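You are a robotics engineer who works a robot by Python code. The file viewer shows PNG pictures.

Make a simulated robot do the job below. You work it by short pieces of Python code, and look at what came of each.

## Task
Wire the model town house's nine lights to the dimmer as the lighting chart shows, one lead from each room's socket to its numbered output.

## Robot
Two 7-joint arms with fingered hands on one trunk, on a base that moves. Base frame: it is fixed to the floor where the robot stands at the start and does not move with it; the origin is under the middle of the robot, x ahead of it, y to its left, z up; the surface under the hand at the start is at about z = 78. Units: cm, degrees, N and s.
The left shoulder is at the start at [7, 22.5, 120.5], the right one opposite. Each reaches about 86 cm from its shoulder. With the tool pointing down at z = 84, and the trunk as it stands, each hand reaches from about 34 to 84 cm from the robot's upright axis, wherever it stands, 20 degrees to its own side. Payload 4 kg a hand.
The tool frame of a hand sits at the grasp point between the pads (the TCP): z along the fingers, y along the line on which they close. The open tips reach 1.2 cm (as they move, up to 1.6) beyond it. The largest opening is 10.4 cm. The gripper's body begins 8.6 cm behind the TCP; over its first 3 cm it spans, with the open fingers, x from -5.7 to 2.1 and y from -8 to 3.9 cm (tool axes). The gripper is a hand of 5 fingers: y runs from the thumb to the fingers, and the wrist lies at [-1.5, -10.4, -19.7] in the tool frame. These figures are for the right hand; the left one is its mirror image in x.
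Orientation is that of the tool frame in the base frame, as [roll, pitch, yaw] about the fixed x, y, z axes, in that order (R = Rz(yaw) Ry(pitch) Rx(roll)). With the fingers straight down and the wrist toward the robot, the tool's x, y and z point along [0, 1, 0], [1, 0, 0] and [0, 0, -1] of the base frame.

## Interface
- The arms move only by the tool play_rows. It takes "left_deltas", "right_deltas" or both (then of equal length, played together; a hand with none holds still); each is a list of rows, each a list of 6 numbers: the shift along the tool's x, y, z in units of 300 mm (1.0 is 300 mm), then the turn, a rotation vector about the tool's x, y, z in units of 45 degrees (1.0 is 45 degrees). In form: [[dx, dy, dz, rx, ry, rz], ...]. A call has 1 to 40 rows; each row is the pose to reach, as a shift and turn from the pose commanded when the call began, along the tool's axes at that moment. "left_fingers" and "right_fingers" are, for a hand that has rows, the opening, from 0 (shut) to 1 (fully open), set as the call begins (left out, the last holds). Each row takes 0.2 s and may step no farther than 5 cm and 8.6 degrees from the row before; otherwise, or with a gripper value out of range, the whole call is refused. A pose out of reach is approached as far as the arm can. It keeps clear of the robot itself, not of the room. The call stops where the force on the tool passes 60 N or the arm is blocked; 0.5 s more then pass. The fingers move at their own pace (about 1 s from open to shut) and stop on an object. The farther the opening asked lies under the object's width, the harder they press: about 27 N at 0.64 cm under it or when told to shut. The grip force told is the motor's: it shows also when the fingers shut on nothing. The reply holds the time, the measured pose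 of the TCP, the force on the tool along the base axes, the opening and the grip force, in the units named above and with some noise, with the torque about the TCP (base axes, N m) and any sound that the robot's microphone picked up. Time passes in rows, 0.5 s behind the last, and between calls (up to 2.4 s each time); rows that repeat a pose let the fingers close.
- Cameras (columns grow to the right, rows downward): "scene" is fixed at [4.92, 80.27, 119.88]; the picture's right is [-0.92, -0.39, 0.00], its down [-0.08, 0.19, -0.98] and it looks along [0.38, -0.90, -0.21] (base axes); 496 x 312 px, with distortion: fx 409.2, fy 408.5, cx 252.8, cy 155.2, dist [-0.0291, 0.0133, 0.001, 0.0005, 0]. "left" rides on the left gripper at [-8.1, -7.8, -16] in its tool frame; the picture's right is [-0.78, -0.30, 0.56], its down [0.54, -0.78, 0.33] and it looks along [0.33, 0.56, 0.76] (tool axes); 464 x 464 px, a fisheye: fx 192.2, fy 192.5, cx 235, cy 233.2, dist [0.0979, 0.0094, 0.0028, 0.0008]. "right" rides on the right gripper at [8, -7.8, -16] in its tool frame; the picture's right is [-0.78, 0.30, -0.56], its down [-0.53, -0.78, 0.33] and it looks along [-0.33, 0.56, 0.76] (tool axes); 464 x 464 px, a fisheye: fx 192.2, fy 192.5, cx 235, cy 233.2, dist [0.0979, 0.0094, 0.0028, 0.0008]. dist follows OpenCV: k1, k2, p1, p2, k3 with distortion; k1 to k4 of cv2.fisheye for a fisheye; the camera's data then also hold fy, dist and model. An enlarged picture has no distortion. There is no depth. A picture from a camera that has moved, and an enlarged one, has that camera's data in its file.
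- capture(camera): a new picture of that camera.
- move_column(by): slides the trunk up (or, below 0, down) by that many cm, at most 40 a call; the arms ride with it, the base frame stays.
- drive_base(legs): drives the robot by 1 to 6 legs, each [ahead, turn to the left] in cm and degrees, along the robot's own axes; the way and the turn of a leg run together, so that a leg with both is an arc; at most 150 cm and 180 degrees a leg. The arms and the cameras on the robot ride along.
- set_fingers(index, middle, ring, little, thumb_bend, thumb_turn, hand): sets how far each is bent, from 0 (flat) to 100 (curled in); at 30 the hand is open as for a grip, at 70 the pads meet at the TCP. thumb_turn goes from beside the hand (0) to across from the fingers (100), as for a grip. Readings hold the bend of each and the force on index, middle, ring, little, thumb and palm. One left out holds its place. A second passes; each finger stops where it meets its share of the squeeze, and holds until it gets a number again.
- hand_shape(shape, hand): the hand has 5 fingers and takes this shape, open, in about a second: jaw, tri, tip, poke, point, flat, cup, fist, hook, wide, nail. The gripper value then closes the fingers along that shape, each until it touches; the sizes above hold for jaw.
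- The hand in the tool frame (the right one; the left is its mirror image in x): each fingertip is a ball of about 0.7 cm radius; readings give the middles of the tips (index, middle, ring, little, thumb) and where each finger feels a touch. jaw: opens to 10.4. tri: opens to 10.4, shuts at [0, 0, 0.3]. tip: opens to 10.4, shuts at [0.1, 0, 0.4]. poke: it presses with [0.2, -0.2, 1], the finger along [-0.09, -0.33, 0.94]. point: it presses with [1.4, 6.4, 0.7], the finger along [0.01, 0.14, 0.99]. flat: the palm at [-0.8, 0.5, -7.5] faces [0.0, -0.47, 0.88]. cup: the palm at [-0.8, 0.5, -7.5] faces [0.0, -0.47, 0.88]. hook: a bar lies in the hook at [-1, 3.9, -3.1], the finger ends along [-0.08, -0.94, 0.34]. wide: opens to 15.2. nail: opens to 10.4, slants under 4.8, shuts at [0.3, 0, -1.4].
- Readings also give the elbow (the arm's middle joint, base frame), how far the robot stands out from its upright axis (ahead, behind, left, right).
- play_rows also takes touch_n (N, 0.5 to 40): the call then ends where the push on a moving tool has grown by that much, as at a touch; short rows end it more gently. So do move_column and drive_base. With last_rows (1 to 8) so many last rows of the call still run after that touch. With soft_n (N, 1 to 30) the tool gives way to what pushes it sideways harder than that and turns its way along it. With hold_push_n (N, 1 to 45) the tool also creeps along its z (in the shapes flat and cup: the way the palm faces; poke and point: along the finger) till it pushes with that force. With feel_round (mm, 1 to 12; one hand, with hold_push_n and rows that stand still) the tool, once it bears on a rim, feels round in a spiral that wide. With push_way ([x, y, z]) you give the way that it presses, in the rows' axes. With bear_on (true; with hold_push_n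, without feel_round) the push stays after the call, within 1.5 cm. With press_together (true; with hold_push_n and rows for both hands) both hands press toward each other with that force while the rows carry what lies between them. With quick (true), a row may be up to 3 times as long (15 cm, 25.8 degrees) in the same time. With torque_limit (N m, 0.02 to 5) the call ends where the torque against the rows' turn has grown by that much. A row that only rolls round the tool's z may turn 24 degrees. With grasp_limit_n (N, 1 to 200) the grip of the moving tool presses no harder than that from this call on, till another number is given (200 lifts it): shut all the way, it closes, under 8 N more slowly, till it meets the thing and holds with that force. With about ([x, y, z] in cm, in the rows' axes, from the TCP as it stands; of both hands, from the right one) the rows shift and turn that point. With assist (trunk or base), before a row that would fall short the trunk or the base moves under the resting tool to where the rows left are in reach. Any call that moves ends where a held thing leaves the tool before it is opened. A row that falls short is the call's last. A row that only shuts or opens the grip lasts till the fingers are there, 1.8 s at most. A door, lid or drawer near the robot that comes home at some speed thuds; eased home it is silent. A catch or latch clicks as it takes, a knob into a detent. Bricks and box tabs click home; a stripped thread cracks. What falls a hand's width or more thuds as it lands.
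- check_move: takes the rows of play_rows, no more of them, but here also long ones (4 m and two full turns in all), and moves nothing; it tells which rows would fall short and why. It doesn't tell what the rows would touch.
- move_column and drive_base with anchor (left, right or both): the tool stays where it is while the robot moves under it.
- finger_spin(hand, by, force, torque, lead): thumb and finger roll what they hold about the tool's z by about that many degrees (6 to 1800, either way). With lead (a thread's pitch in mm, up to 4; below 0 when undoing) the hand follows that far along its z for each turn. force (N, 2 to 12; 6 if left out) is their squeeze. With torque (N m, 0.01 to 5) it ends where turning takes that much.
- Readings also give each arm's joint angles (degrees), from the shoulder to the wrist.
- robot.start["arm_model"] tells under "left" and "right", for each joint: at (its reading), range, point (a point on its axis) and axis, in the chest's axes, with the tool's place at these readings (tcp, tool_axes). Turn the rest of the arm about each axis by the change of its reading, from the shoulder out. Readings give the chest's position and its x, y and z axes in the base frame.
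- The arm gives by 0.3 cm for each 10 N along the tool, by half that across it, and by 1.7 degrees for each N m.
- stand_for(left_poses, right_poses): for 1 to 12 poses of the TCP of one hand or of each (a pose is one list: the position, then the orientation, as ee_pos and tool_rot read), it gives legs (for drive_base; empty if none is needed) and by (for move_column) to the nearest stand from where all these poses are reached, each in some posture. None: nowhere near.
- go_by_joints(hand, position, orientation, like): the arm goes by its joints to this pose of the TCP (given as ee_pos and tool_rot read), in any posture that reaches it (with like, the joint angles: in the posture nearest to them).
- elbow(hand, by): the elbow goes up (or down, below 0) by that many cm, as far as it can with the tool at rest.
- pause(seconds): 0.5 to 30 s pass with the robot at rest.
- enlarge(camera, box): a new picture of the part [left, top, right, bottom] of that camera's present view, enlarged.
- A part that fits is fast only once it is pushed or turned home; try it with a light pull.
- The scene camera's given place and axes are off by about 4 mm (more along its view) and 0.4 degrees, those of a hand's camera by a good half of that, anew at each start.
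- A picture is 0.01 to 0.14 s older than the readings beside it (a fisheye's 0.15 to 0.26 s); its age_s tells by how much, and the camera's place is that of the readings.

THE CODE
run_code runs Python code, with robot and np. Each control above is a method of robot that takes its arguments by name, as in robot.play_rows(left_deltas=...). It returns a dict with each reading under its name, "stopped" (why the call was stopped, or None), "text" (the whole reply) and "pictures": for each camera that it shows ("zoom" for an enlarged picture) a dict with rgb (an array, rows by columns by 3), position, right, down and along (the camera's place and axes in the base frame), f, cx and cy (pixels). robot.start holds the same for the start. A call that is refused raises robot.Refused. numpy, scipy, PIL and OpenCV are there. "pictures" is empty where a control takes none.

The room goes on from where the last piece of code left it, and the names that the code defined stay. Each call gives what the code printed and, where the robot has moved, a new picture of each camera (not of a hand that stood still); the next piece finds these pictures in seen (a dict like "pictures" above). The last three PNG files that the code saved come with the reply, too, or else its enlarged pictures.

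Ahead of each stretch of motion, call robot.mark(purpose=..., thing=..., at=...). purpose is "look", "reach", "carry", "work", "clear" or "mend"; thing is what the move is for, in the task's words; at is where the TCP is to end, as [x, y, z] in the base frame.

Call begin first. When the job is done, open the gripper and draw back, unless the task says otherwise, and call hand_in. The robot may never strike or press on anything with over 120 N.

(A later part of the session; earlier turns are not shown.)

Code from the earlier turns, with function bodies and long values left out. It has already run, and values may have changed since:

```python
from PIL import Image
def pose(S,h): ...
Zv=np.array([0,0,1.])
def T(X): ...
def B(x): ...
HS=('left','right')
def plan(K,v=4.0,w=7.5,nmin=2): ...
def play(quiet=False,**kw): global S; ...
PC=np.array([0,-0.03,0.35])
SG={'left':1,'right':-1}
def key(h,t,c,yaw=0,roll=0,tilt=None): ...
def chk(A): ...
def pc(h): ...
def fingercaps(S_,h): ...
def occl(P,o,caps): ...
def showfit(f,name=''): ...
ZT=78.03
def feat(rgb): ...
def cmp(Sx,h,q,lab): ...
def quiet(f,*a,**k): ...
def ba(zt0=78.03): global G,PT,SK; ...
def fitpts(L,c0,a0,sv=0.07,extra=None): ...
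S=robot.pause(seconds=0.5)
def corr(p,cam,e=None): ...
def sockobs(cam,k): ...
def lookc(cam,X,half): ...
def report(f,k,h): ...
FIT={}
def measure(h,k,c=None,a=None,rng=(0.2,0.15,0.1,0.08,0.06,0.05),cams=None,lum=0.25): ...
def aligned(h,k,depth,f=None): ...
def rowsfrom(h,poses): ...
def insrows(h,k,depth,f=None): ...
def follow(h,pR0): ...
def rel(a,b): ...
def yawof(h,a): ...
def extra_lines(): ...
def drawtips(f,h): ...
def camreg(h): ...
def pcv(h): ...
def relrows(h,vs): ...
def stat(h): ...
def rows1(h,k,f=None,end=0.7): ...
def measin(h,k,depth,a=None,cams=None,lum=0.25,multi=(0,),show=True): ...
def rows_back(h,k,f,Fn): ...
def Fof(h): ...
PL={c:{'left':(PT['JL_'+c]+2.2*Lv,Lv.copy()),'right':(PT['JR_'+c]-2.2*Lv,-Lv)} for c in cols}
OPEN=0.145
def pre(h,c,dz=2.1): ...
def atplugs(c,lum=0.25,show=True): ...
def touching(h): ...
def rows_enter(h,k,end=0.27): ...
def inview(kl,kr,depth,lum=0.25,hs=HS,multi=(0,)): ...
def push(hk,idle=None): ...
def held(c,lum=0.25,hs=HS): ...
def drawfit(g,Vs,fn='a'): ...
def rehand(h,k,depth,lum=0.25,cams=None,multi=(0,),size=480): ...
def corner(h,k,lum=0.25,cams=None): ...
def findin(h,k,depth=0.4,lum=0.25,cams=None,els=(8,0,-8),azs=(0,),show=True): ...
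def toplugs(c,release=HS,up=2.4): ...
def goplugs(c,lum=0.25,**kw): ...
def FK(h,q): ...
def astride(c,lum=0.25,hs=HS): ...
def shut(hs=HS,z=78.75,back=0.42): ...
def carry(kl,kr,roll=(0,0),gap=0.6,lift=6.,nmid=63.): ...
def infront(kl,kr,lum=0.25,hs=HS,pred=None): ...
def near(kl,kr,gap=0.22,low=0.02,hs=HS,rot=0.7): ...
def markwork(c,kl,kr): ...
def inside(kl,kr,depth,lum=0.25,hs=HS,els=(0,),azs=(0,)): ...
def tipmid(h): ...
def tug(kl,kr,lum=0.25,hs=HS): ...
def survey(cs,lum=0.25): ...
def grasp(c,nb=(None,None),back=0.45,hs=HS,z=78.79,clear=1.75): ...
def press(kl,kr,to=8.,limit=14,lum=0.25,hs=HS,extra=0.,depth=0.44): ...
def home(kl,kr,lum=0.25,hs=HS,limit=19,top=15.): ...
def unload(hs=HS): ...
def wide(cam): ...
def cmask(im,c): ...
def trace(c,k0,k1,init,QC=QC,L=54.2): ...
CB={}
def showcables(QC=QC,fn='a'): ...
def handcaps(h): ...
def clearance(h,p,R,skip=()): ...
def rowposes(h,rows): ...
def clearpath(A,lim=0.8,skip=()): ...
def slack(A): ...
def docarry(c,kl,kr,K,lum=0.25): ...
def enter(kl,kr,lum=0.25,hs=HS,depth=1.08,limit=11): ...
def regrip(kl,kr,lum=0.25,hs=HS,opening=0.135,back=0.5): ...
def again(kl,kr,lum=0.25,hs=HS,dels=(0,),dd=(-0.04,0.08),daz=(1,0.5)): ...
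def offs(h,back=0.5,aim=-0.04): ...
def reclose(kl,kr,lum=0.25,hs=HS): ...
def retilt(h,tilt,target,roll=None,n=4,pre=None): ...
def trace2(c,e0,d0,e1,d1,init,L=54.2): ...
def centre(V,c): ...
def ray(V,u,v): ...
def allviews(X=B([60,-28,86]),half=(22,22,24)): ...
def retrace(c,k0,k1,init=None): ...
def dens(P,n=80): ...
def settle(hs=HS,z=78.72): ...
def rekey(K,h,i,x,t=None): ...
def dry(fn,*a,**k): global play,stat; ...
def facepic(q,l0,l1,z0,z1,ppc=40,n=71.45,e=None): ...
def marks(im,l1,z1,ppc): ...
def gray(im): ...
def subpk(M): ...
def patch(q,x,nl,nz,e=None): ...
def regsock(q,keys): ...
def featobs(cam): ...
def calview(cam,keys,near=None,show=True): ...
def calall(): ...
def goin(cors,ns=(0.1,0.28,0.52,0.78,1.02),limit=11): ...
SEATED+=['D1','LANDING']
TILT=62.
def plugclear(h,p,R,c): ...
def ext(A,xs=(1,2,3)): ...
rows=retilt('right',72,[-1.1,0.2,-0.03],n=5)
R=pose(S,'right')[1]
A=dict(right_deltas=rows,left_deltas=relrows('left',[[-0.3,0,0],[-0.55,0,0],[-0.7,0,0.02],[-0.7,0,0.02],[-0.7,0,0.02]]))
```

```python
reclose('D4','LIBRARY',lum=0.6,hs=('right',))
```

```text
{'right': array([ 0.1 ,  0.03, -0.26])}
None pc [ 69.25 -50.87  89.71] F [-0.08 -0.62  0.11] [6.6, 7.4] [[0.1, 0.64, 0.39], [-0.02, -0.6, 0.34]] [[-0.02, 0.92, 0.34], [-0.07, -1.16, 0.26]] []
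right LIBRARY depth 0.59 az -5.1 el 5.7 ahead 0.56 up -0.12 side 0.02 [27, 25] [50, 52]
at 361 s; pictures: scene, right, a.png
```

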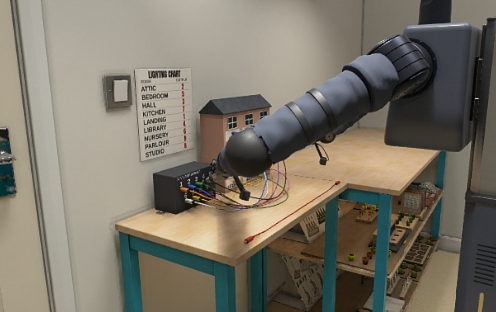

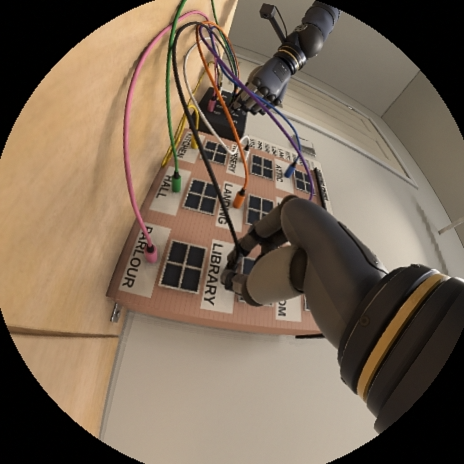

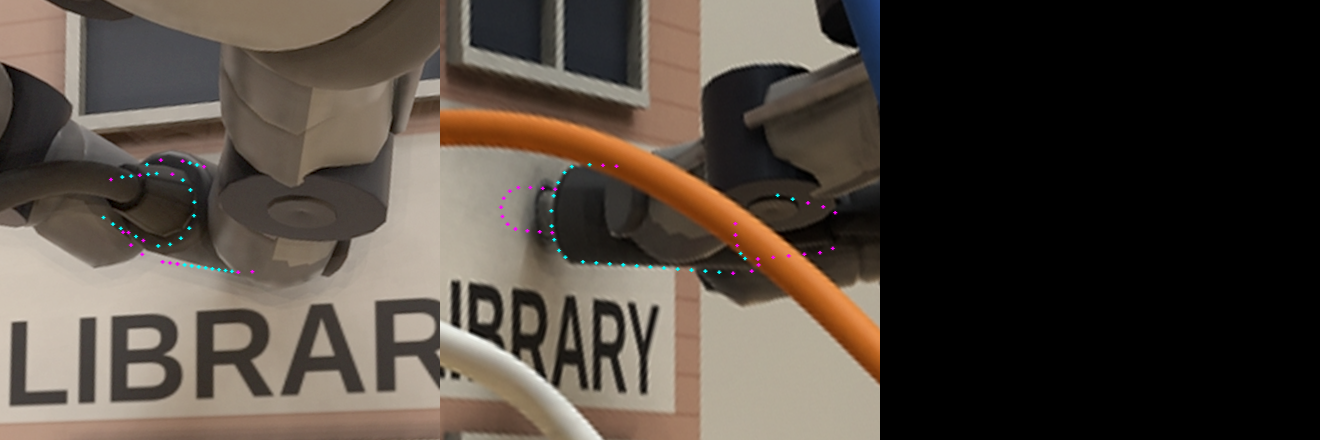

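```python
markwork('black','D4','LIBRARY')
play(quiet=True,right_deltas=relrows('right',[[0.08,-0.05,0.07],[0.25,-0.09,0.13],[0.5,-0.11,0.16],[0.78,-0.12,0.17],[0.78,-0.12,0.17]]),grasp_limit_n=13)
stat('right');inside('D4','LIBRARY',(0.58,0.97),lum=0.6,hs=('right',),els=(2,))
```

```text
None pc [ 69.47 -50.87  89.76] F [-11.8   -0.95  -0.6 ] [12.7, 13.7] [[0.34, 0.62, 0.45], [0.07, -0.61, 0.34]] [[0.4, 1.05, 0.42], [0.08, -1.16, 0.25]] []
right LIBRARY depth 0.59 az -1.6 el 3.8 ahead 0.39 up -0.14 side 0.00 [26, 21] [47, 41]
at 362 s; pictures: scene, a.png
```

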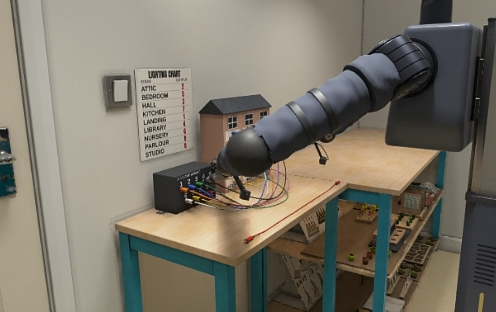

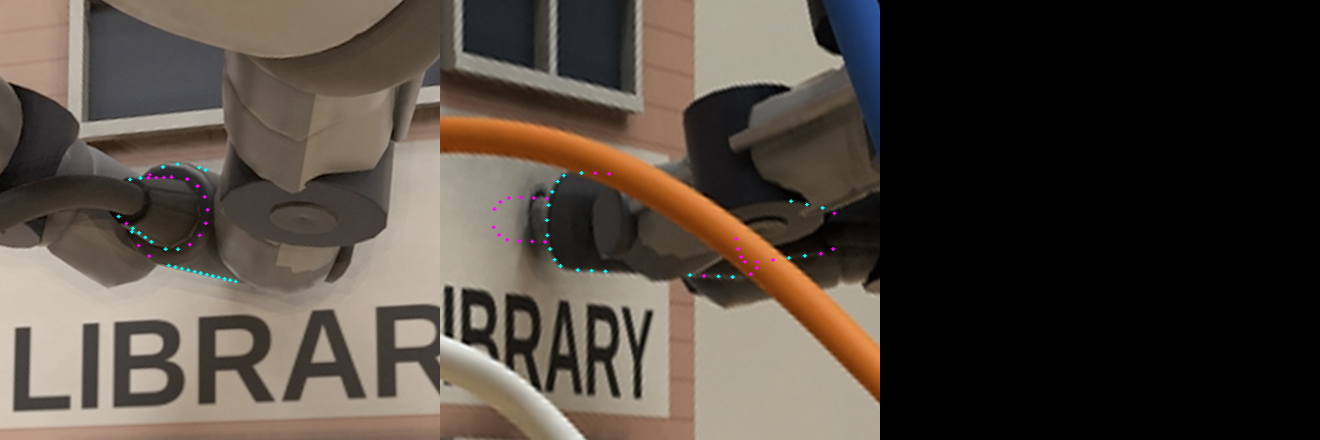

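```python
play(quiet=True,right_deltas=relrows('right',[[0.04,-0.03,0.09],[0.15,-0.05,0.17],[0.33,-0.06,0.21],[0.33,-0.06,0.21]]),grasp_limit_n=14.5)
stat('right');inside('D4','LIBRARY',(0.6,0.97),lum=0.6,hs=('right',),els=(1,))
```

```text
None pc [ 69.9  -51.03  89.99] F [-8.91 -0.06 -0.7 ] [16.0, 16.2] [[0.17, 0.58, 0.41], [0.14, -0.63, 0.33]] [[0.05, 0.98, 0.41], [0.18, -1.06, 0.27]] ['heard: snap']
right LIBRARY depth 0.45 az 3.1 el 0.6 ahead -0.19 up -0.15 side -0.12 [28, 25] [53, 52]
at 364 s; pictures: scene, right, a.png
```

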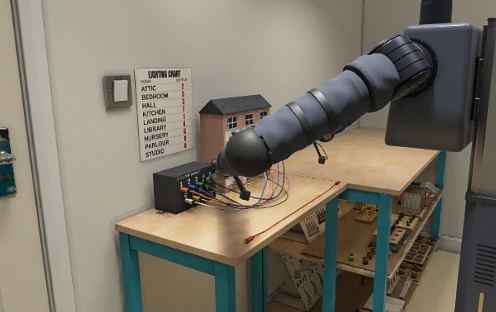

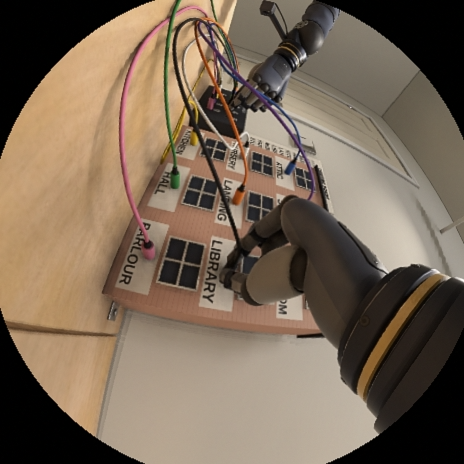

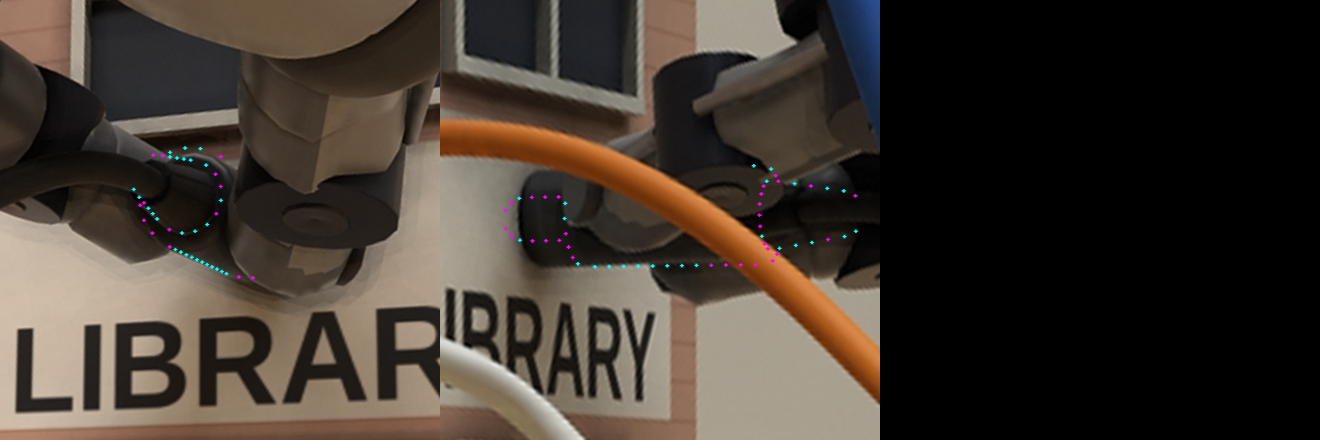

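```python
SEATED+=['D4','LIBRARY']
CB['black']=dens([[68,-14.83,85.2],[63.5,-16,83.8],[58.5,-19.5,81.3],[55,-25,79.3],[53.3,-32,78.9],[54.2,-39,80.5],[57,-45,84],[61,-49,87.7],[65,-50.6,89.4],[68,-50.9,89.8]])
allviews(B([58,-30,85]));showcables()
def tored(tilt):
    global TILT
    TILT=tilt;K=toplugs('red');cl,cr=T(pc('left')),T(pc('right'))
    rekey(K,'left',0,cl+[-0.45,0,0.1]);rekey(K,'left',1,cl+[-3.2,0,2.5]);rekey(K,'left',2,[53.5,-4.5,87.])
    rekey(K,'right',0,cr+[-0.9,0,0.05]);rekey(K,'right',1,cr+[-3.5,-0.8,2.2]);rekey(K,'right',2,[53.5,-54,88.5])
    return K
for t in(62.,66.,70.):
    K=tored(t);A=plan(K,v=4.0,w=8.3);A2={}
    for h in HS:
        P=rowposes(h,A[h+'_deltas']);p,R=P[-1];A2[h+'_deltas']=rowsfrom(h,P+[(p-Zv*1.1,R),(p-Zv*2.3,R)])
    print(t);chk(A2);clearpath(A,0.8,skip=('D4','LIBRARY'))
```

```text
62.0
23 rows; every row is in reach
left {'green': (0.7, 'part', 4, 'row', 1), 'D3': (0.4, 'part', 4, 'row', 1)}
right {'black': (0.5, 'part', 0, 'row', 3)}
66.0
23 rows; every row is in reach
left {'green': (0.7, 'part', 4, 'row', 1), 'D3': (0.4, 'part', 4, 'row', 1), 'table': (0.4, 'part', 17, 'row', 21)}
right {'black': (0.5, 'part', 0, 'row', 3), 'table': (0.4, 'part', 17, 'row', 21)}
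70.0
23 rows; every row is in reach
left {'green': (0.7, 'part', 4, 'row', 1), 'D3': (0.4, 'part', 4, 'row', 1), 'table': (-0.9, 'part', 17, 'row', 21)}
right {'black': (0.5, 'part', 0, 'row', 3), 'table': (-0.9, 'part', 17, 'row', 21)}
at 364 s; pictures: scene, a.png
```

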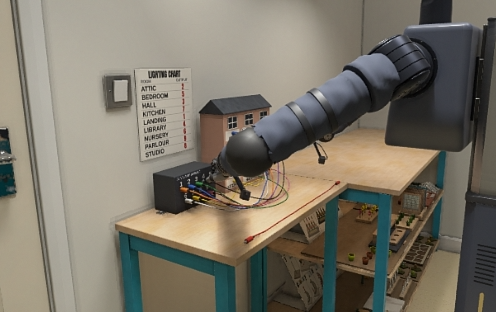

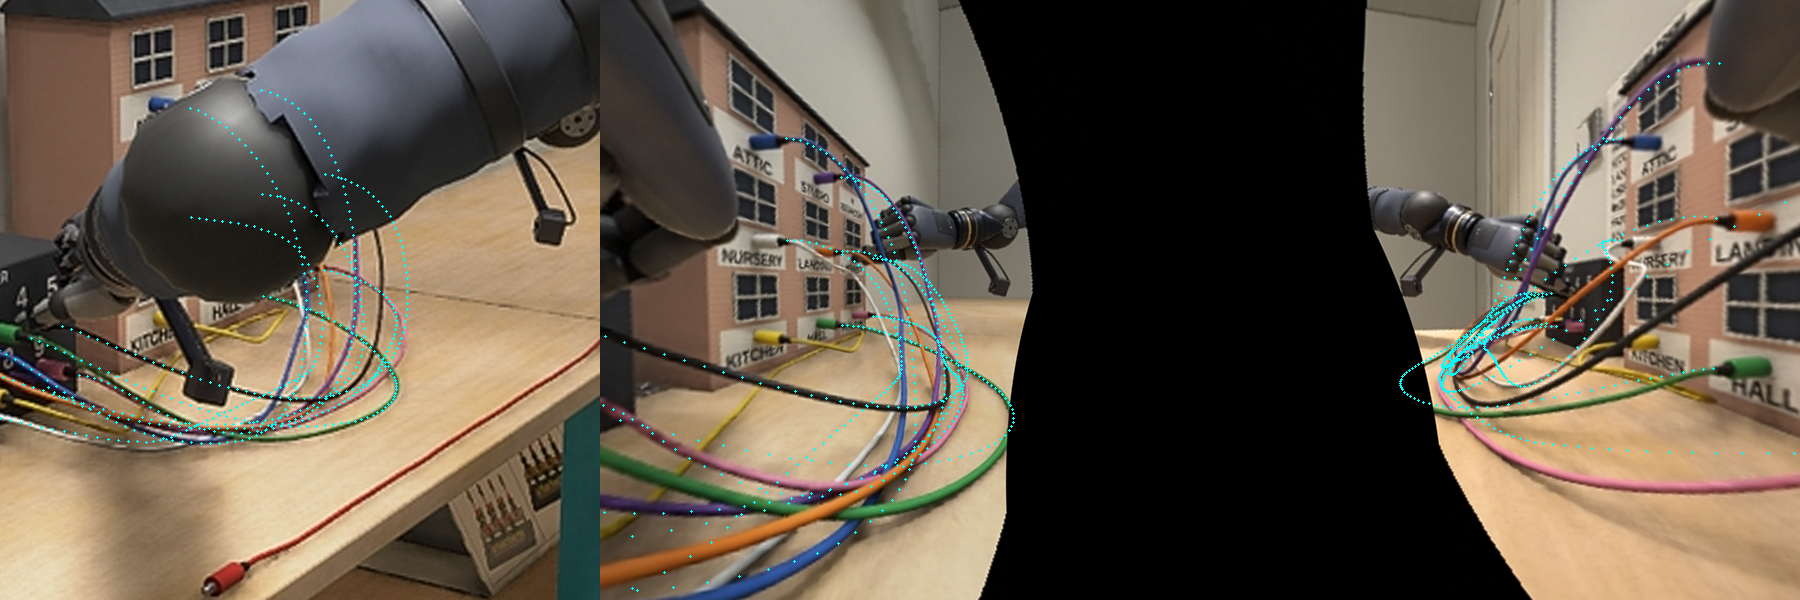

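```python
def edgeclear(h,p,R):
    best=9
    for a,b,r in handcaps(h)[16:]:
        for w in(0,.5,1):
            x=T(p+R@(a*w+b*(1-w)));best=min(best,np.hypot(max(0,40.3-x[0]),max(0,x[2]-ZT))-r)
    return round(float(best),1)
K=tored(68.);A=plan(K,v=4.0,w=8.3);A2={}
for h,k,ro in zip(HS,('D5','BEDROOM'),(0,12)):
    P=rowposes(h,A[h+'_deltas']);p,R=P[-1];g=T(p+R@PC)-[0,0,2.2];e=T(SK[k])-[3.1,0,-0.15]
    Q=[key(h,0,g,0),key(h,0,g+[0.3,-SG[h]*0.4,3.5],3),key(h,0,[49,g[1]*0.75+e[1]*.25,85+(e[2]-85)*0.3],28,roll=ro*.25),key(h,0,[56,g[1]*0.45+e[1]*.55,87+(e[2]-85)*0.6],55,roll=ro*.5),key(h,0,e+[-2,0,0.8],86,roll=ro),key(h,0,e,90,roll=ro),key(h,0,e+[3,0,0],90,roll=ro)]
    P+=[q[1:] for q in Q];A2[h+'_deltas']=rowsfrom(h,P);print(h,[edgeclear(h,*q) for q in P])
chk(A2)
```

```text
left [6.2, 6.3, 6.6, 7.4, 8.2, 8.8, 9.0, 9.0, 8.9, 8.5, 8.3, 8.0, 7.8, 7.4, 6.7, 6.0, 5.2, 4.5, 3.9, 3.6, 3.5, 3.2, 4.5, 6.9, 6.8, 4.9, 4.1, 4.1]
right [6.1, 6.2, 6.6, 7.4, 8.1, 8.6, 8.8, 8.8, 8.7, 8.4, 8.2, 8.0, 7.8, 7.4, 6.8, 6.1, 5.3, 4.5, 3.9, 3.6, 3.4, 3.2, 4.5, 9.0, 9.0, 9.0, 9.0, 9.0]
28 rows; every row is in reach
at 364 s; pictures: scene
```

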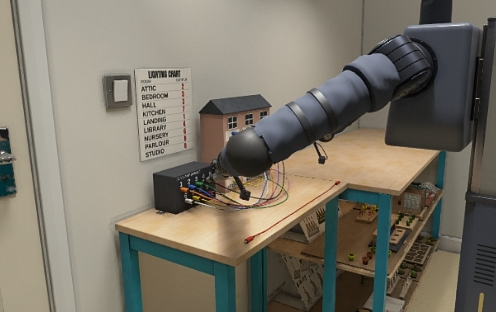

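```python
e=T(K['right'][-1][1]+K['right'][-1][2]@PC);rekey(K,'right',3,e+[-0.5,0,0]);A=plan(K,v=4.0,w=8.3)
if chk(A):
    robot.mark(purpose='reach',thing='red lead: both plugs',at=K['right'][-1][1].tolist())
    play(quiet=True,**A,left_fingers=OPEN,right_fingers=OPEN)
    for h in HS:stat(h);print(S[h+'_joint angles'])
    atplugs('red')
```

```text
21 rows; every row is in reach
None pc [42.8   2.61 80.97] F [-0.48  0.43  0.  ] [0.0, 0.0] [] [[-0.1, 1.46, 0.4], [0.01, -1.51, 0.3]] []
[-1.3, 25.0, -46.0, 114.9, -56.9, -105.3, 12.9]
None pc [ 42.9  -55.41  81.07] F [ 0.77 -0.99  0.1 ] [0.0, 0.0] [] [[0.14, 1.52, 0.38], [-0.07, -1.5, 0.31]] []
[18.5, 32.7, -68.5, 112.5, -41.3, -114.8, 24.0]
left c [43.08  2.81 78.61] az 91.7 el 0.3 sd [0.03 0.04 0.01 0.34 0.19] [60, 51] 0.32
   sh [-0.02 -0.01 -0.02 -0.03] moved [0.12 0.02 0.  ] vc 0.025
right c [ 43.05 -55.95  78.61] az -91.4 el 0.2 sd [0.03 0.11 0.01 0.38 0.19] [62, 32] 0.19
   sh [ 0.  0. -0.  0.] moved [ 0.08 -0.23 -0.  ] vc 0.025
at 368 s; pictures: scene, right, left, a.png
```

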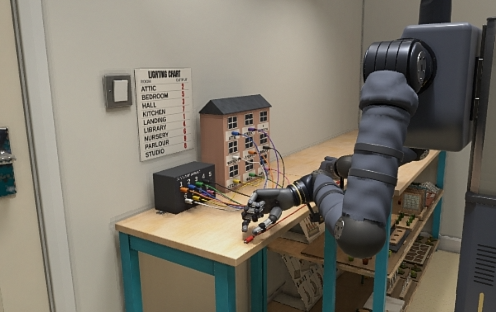

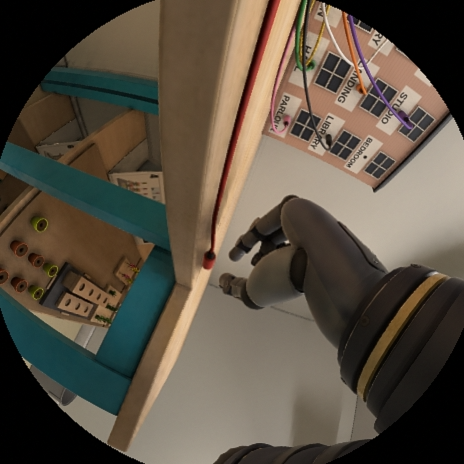

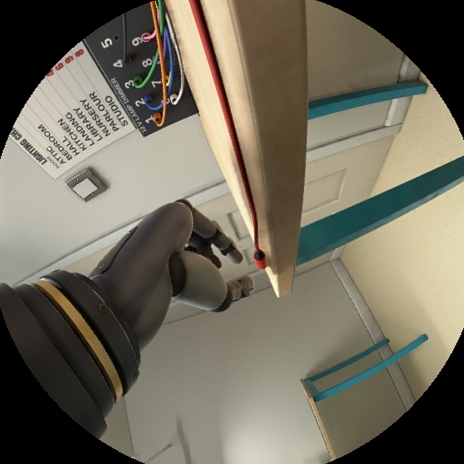

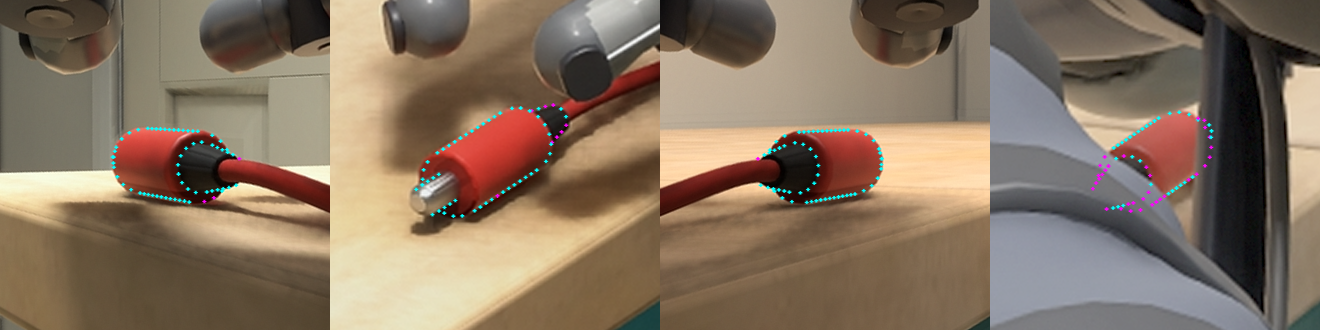

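```python
X,a=PL['red']['right'];PL['red']['right']=(X+B([-0.04,0.1,0]),a)
X,a=PL['red']['left'];PL['red']['left']=(X+B([-0.04,-0.08,0]),a)
print({h:T(np.array(S[h+'_elbow'])).round(1) for h in HS})
A=dry(grasp,'red',z=78.76,back=0.52)
for h in HS:
    p,R=rowposes(h,A[h+'_deltas'])[-1];print(h,T(p+R@PC).round(2),edgeclear(h,p,R))
```

```text
{'left': array([13.8,  8.7, 89. ]), 'right': array([ 19.1, -64.8,  92.2])}
5 rows; every row is in reach
left [43.17  2.38 78.89] 2.5
right [ 43.05 -55.32  78.79] 2.7
at 368 s; pictures: scene, 9878_zoom.png, 9879_zoom.png
```

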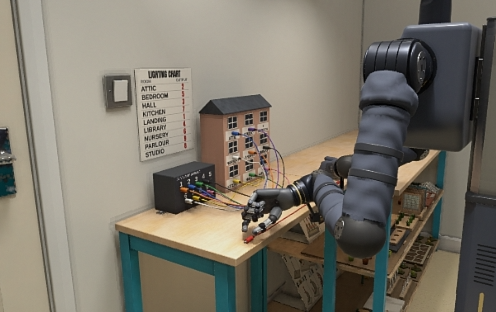

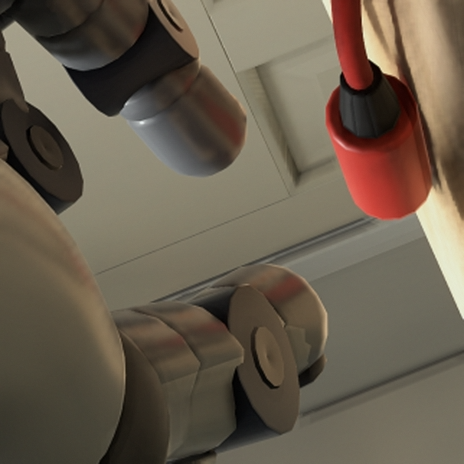

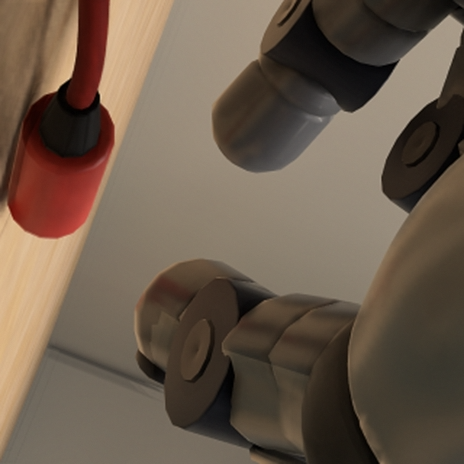

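```python
grasp('red',z=78.74,back=0.52);astride('red');print(S['right_joint angles'],T(np.array(S['right_elbow'])).round(1))
```

```text
None pc [43.35  2.2  78.76] F [ 0.2   0.64 -0.1 ] [0.0, 0.0] [] [[-0.1, 1.46, 0.4], [0.01, -1.51, 0.3]] []
None pc [ 43.16 -55.07  78.71] F [ 0.46 -0.94  0.8 ] [0.5, 0.7] [[0.62, 1.52, 0.66], [0.59, -1.51, 0.63]] [[0.14, 1.52, 0.38], [-0.07, -1.5, 0.31]] []
left pinch z 78.79 ahead 0.55 side -0.03 yaw diff 2.6 moved [ 0.23  0.12 -0.  ] [18, 40] touch False
right pinch z 78.76 ahead 0.76 side -0.02 yaw diff -3.8 moved [ 0.1  -0.04  0.  ] [17, 0] touch True
[12.2, 28.3, -61.2, 107.3, -46.6, -109.2, 22.5] [ 16.6 -63.1  90.6]
at 370 s; pictures: scene, right, left, a.png
```

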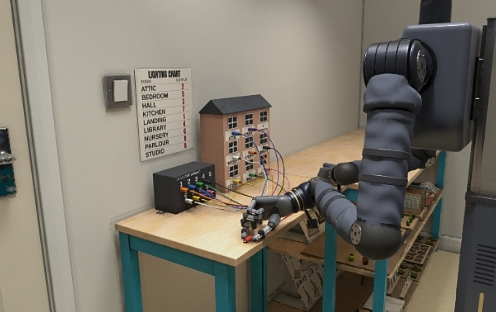

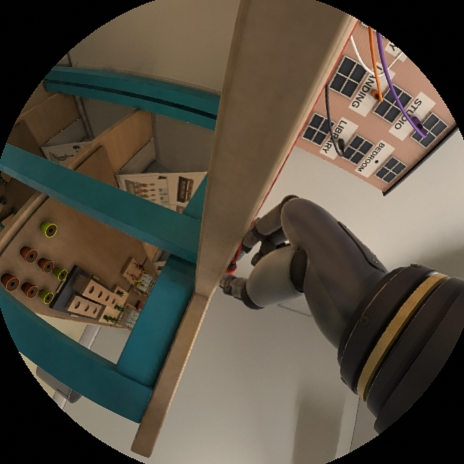

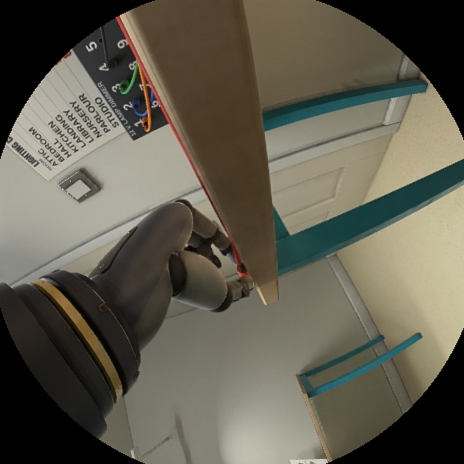

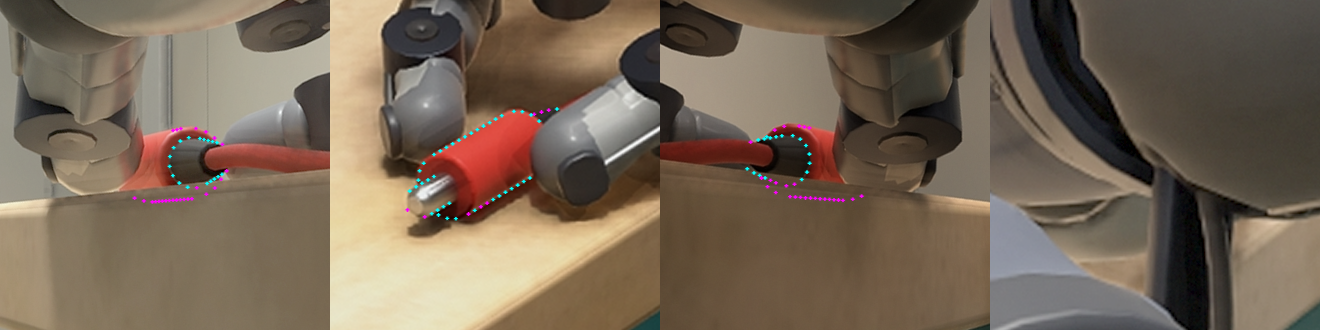

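```python
shut(z=78.70,back=0.58);held('red')
```

```text
None pc [43.29  2.17 78.78] F [-0.03 -0.18  1.03] [4.3, 4.5] [[-0.1, 0.65, 0.42], [-0.14, -0.47, 0.27]] [[-0.1, 1.05, 0.43], [-0.07, -1.13, 0.28]] []
None pc [ 43.13 -55.15  78.68] F [0.41 0.44 2.01] [4.9, 3.6] [[0.18, 0.65, 0.56], [0.1, -0.55, 0.42]] [[0.06, 1.13, 0.48], [0.01, -1.18, 0.26]] []
left ahead 0.58 side 0.11 up -0.06 yaw diff 2.4 [17, 41]
right ahead 0.50 side 0.01 up -0.10 yaw diff -1.8 [14, 0]
at 371 s; pictures: scene, right, left, a.png
```

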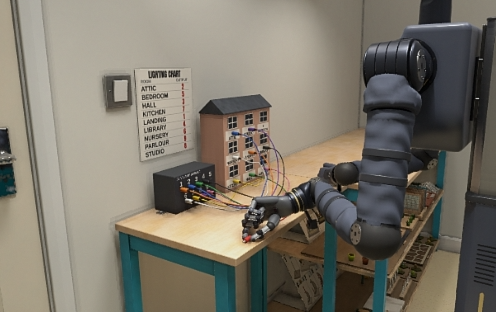

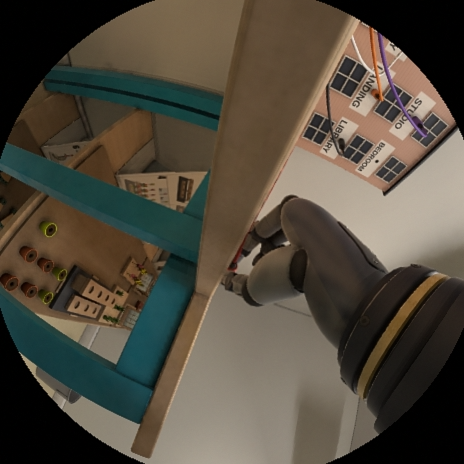

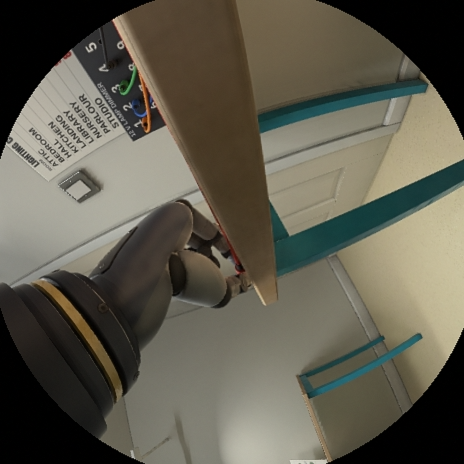

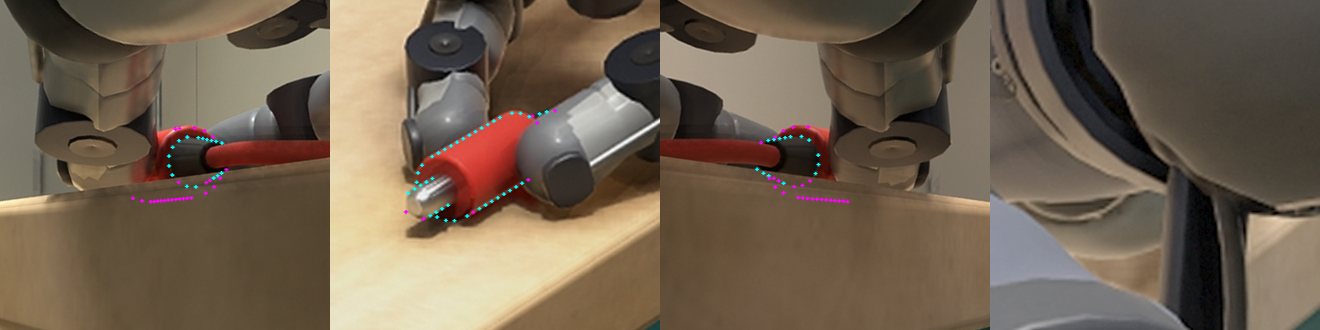

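```python
h='right';R=pose(S,h)[1];a=R[:,2].copy();a[2]=0;a/=np.linalg.norm(a);FIT[h]['a']=a;c=pcv(h)+0.52*a+0.06*R[:,1];c[2]=78.61;FIT[h]['c']=c
for ro in((0,12),(-6,12),(-6,4)):
    K=carry('D5','BEDROOM',roll=ro)
    rekey(K,'left',0,T(pc('left'))+[0.3,-0.6,3.2]);rekey(K,'left',1,[55.5,-9.5,87.5]);rekey(K,'left',2,[65.6,-17.6,87.0])
    for h in HS:
        for k in K[h]:print(h,k[0],T(k[1]+k[2]@PC).round(1))
    A=plan(K,v=3.8,w=8.3);chk(ext(A));clearpath(ext(A,(1,2.2)));slack(A)
    print({h:min(edgeclear(h,*q) for q in rowposes(h,A[h+'_deltas'])) for h in HS})
p,R=rowposes('right',ext(A,(2.2,))['right_deltas'])[-1]
print([(T(p+R@x).round(1).tolist(),r) for a,b,r in handcaps('right')[12:14] for x in(a,b)])
```

```text
left 0.18 [43.6  1.6 82. ]
left 0.56 [55.5 -9.5 87.5]
left 0.84 [ 65.6 -17.6  87. ]
left 1 [ 68.1 -18.2  85.4]
right 0.18 [ 43.4 -54.7  81.7]
right 0.56 [ 55.6 -52.8  93. ]
right 0.84 [ 66.1 -51.2  98.6]
right 1 [ 68.1 -50.9  98.4]
25 rows; every row is in reach
left {'black': (0.5, 'part', 4, 'row', 24), 'D4': (0.1, 'part', 4, 'row', 24), 'table': (-2.0, 'part', 17, 'row', 1)}
right {'table': (-2.2, 'part', 17, 'row', 1)}
span change [-0.  -0.2 -0.5 -1.  -1.9 -3.1 -4.6 -6.3]
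{'left': 2.4, 'right': 2.6}
left 0.18 [43.6  1.6 82. ]
left 0.56 [55.5 -9.5 87.5]
left 0.84 [ 65.6 -17.6  87. ]
left 1 [ 68.1 -18.2  85.4]
right 0.18 [ 43.4 -54.7  81.7]
right 0.56 [ 55.6 -52.8  93. ]
right 0.84 [ 66.1 -51.2  98.6]
right 1 [ 68.1 -50.9  98.4]
25 rows; every row is in reach
left {'black': (0.7, 'part', 4, 'row', 24), 'D4': (0.3, 'part', 4, 'row', 24), 'table': (-2.0, 'part', 17, 'row', 1)}
right {'table': (-2.2, 'part', 17, 'row', 1)}
span change [-0.  -0.2 -0.5 -1.  -1.9 -3.1 -4.6 -6.3]
{'left': 2.4, 'right': 2.6}
left 0.18 [43.6  1.6 82. ]
left 0.56 [55.5 -9.5 87.5]
left 0.84 [ 65.6 -17.6  87. ]
left 1 [ 68.1 -18.2  85.4]
right 0.18 [ 43.4 -54.7  81.7]
right 0.56 [ 55.6 -52.8  93. ]
right 0.84 [ 66.1 -51.2  98.6]
right 1 [ 68.1 -50.9  98.4]
25 rows; every row is in reach
left {'black': (0.7, 'part', 4, 'row', 24), 'D4': (0.3, 'part', 4, 'row', 24), 'table': (-2.0, 'part', 17, 'row', 1)}
right {'table': (-2.2, 'part', 17, 'row', 1)}
span change [-0.  -0.2 -0.5 -1.  -1.9 -3.1 -4.6 -6.3]
{'left': 2.4, 'right': 2.6}
[([67.0, -47.9, 104.7], 1.0), ([63.3, -49.0, 106.1], 1.0), ([67.0, -47.9, 104.7], 0.9), ([67.3, -50.7, 104.4], 0.9)]
at 371 s; pictures: scene, 10006_zoom.png, 10007_zoom.png, 10008_zoom.png
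```

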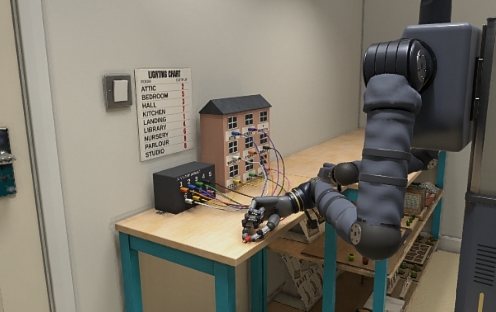

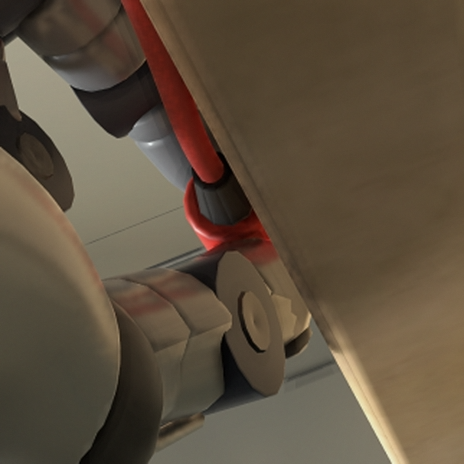

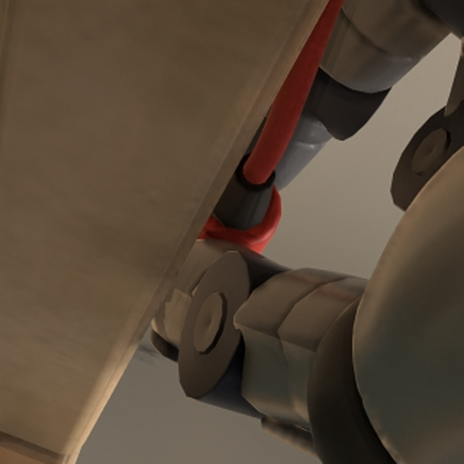

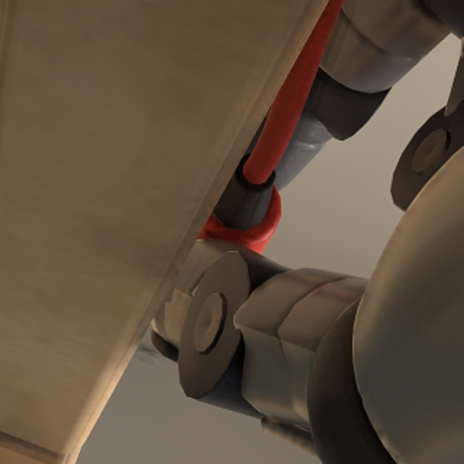

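```python
K=carry('D5','BEDROOM',roll=(-4,10))
rekey(K,'left',0,T(pc('left'))+[0.3,-0.6,3.2]);rekey(K,'left',1,[56.5,-9.0,87.5]);rekey(K,'left',2,[65.6,-17.6,87.0]);rekey(K,'right',1,[56.5,-52.8,92.6])
docarry('red','D5','BEDROOM',K);print({h:T(np.array(S[h+'_elbow'])).round(1) for h in HS})
```

```text
22 rows; every row is in reach
span change [-0.  -0.2 -0.5 -1.  -1.9 -3.  -4.5 -6.1]
None pc [ 68.3  -18.26  85.4 ] F [ 0.99 -0.44 -0.2 ] [7.3, 7.1] [[-0.14, 0.69, 0.37], [-0.28, -0.54, 0.31]] [[-0.1, 1.05, 0.43], [-0.07, -0.97, 0.24]] []
[36.5, 37.9, -61.2, 97.2, 5.8, -22.8, -32.7]
None pc [ 68.28 -51.1   98.44] F [-0.05  0.3   0.3 ] [4.1, 4.1] [[0.08, 0.65, 0.39], [0.01, -0.55, 0.25]] [[0.03, 1.13, 0.38], [0.01, -1.18, 0.26]] []
[70.5, 63.2, -89.4, 97.9, 17.3, 8.7, -8.6]
left D5 tip->socket [0.59, -0.14, 0.04] az 3.0 el 1.1 ahead 0.48 up -0.15 side 0.00 [34, 15, 11] sh [ 0.    0.03 -0.   -0.02  0.   -0.02] [0.025, 0.025, 0.035]
right BEDROOM tip->socket [0.48, 0.1, -0.1] az -0.9 el 2.4 ahead 0.52 up -0.15 side 0.07 [41, 42] sh [ 0. -0.  0.  0.] [0.025, 0.025]
{'left': array([30.2, 14.5, 98.2]), 'right': array([ 24.1, -77.3, 113.8])}
at 376 s; pictures: scene, right, left, a.png
```

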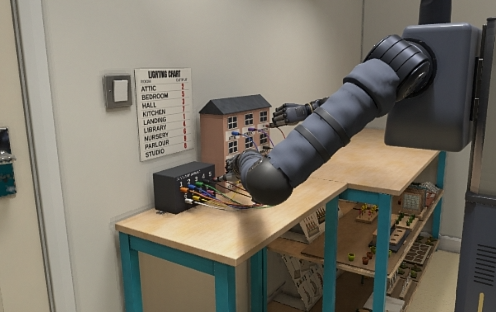

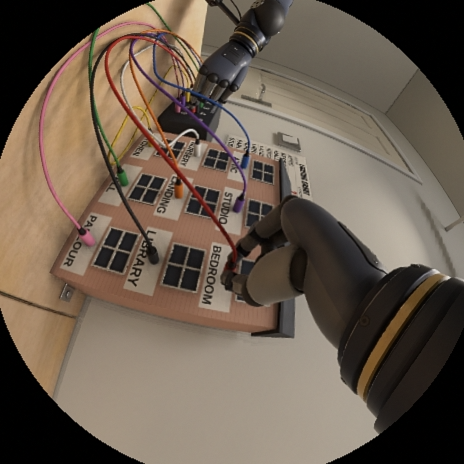

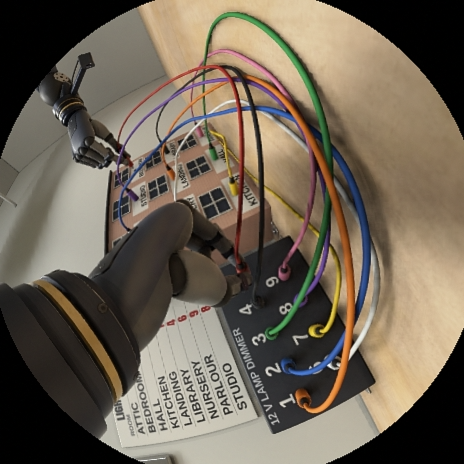

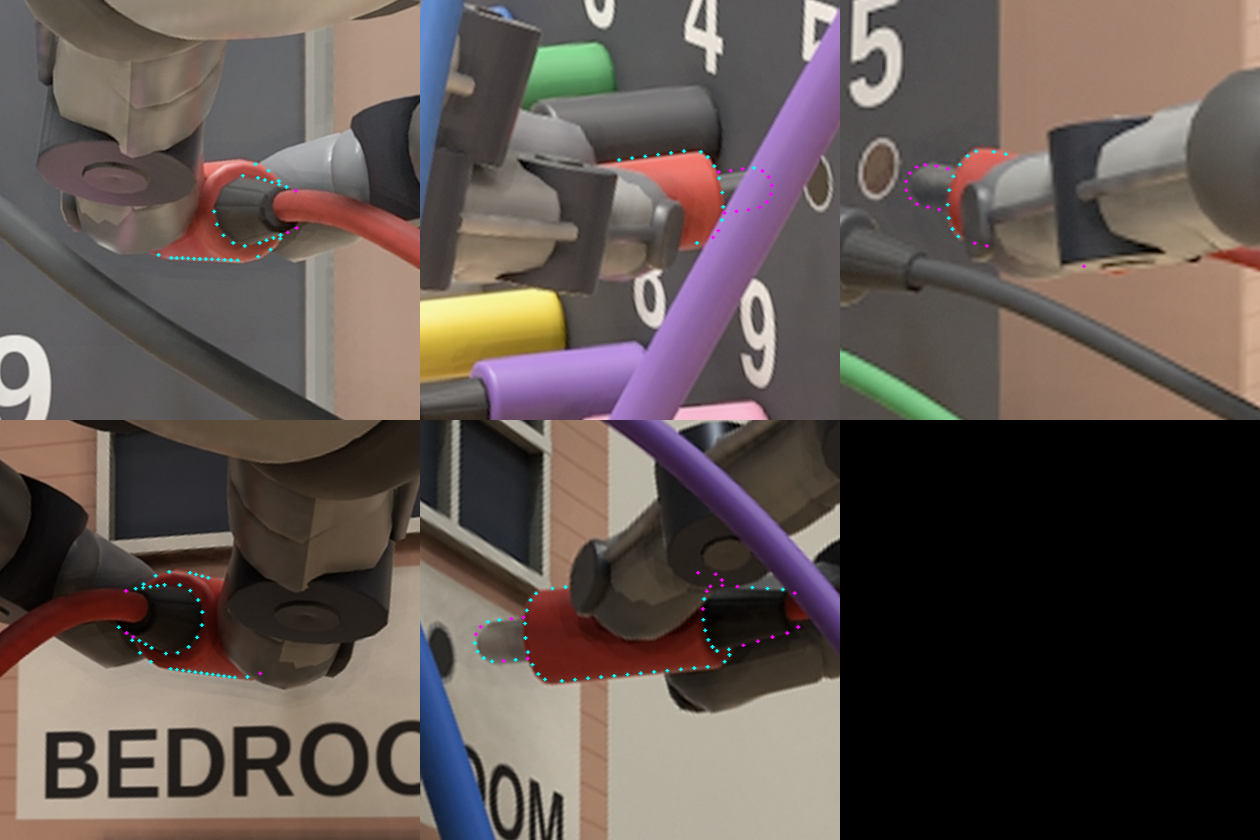

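```python
markwork('red','D5','BEDROOM');near('D5','BEDROOM',gap=0.1,rot=0);infront('D5','BEDROOM')
```

```text
None pc [ 68.67 -18.25  85.4 ] F [-0.77 -0.23 -0.6 ] [7.3, 7.2] [[-0.12, 0.66, 0.4], [-0.1, -0.54, 0.31]] [[-0.1, 1.05, 0.43], [-0.05, -0.97, 0.29]] []
None pc [ 68.65 -51.09  98.13] F [ 0.1 -1.2  0.1] [4.1, 4.2] [[0.1, 0.66, 0.38], [0.03, -0.57, 0.26]] [[0.03, 1.13, 0.38], [0.01, -1.18, 0.26]] []
left D5 tip->socket [0.14, -0.01, 0.01] az 3.8 el 0.9 ahead 0.52 up -0.13 side 0.03 [36, 4, 15] sh [ 0.    0.01 -0.01  0.   -0.01 -0.02] [0.025, 0.025, 0.035]
right BEDROOM tip->socket [0.03, -0.07, 0.07] az -0.9 el 2.4 ahead 0.53 up -0.15 side 0.06 [44, 37] sh [ 0.   -0.01  0.    0.01] [0.025, 0.025]
at 376 s; pictures: scene, right, left, a.png
```

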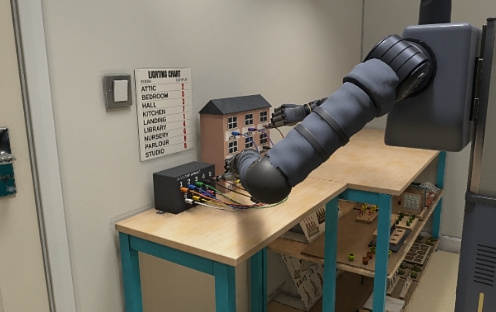

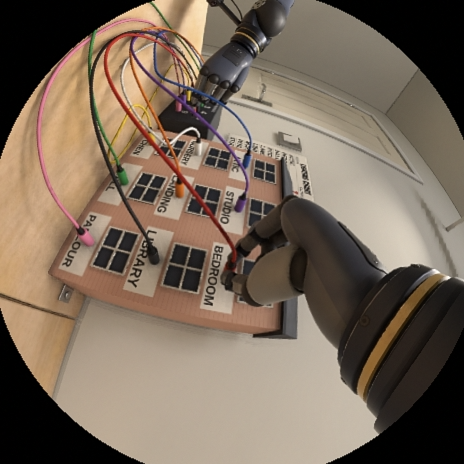

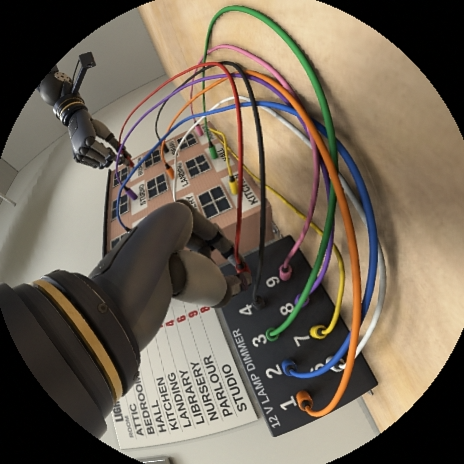

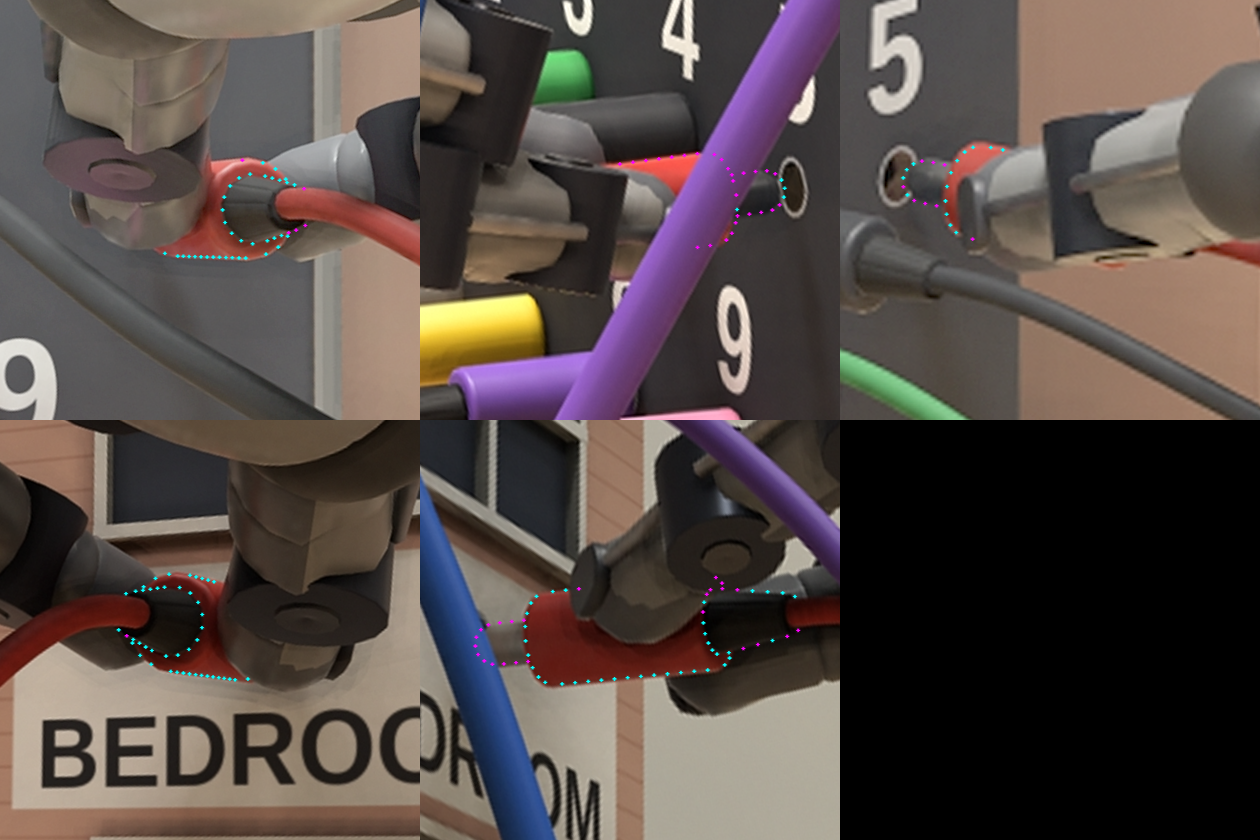

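```python
goin({'left':[0.1,0.02,0.02],'right':[0.0,-0.04,0.09]},ns=(0.1,0.32,0.58,0.87,1.15),limit=11.5)
inside('D5','BEDROOM',(0.42,0.52),els=(1,))
```

```text
None pc [ 69.43 -18.29  85.5 ] F [-4.88  0.1  -0.2 ] [11.6, 11.5] [[-0.16, 0.65, 0.46], [-0.23, -0.49, 0.27]] [[-0.24, 1.03, 0.48], [0.01, -1.06, 0.22]] []
None pc [ 69.24 -51.07  98.25] F [-8.25  0.25  0.3 ] [12.5, 12.1] [[0.24, 0.65, 0.41], [0.1, -0.48, 0.3]] [[0.2, 1.04, 0.42], [-0.02, -1.2, 0.35]] []
left D5 depth 0.46 az 4.0 el 0.4 ahead 0.37 up -0.20 side 0.04 [39, 14, 12] [65, 65]
right BEDROOM depth 0.43 az 0.4 el 3.3 ahead 0.32 up -0.20 side 0.07 [42, 29] [70, 71]
at 378 s; pictures: scene, right, left, a.png
```

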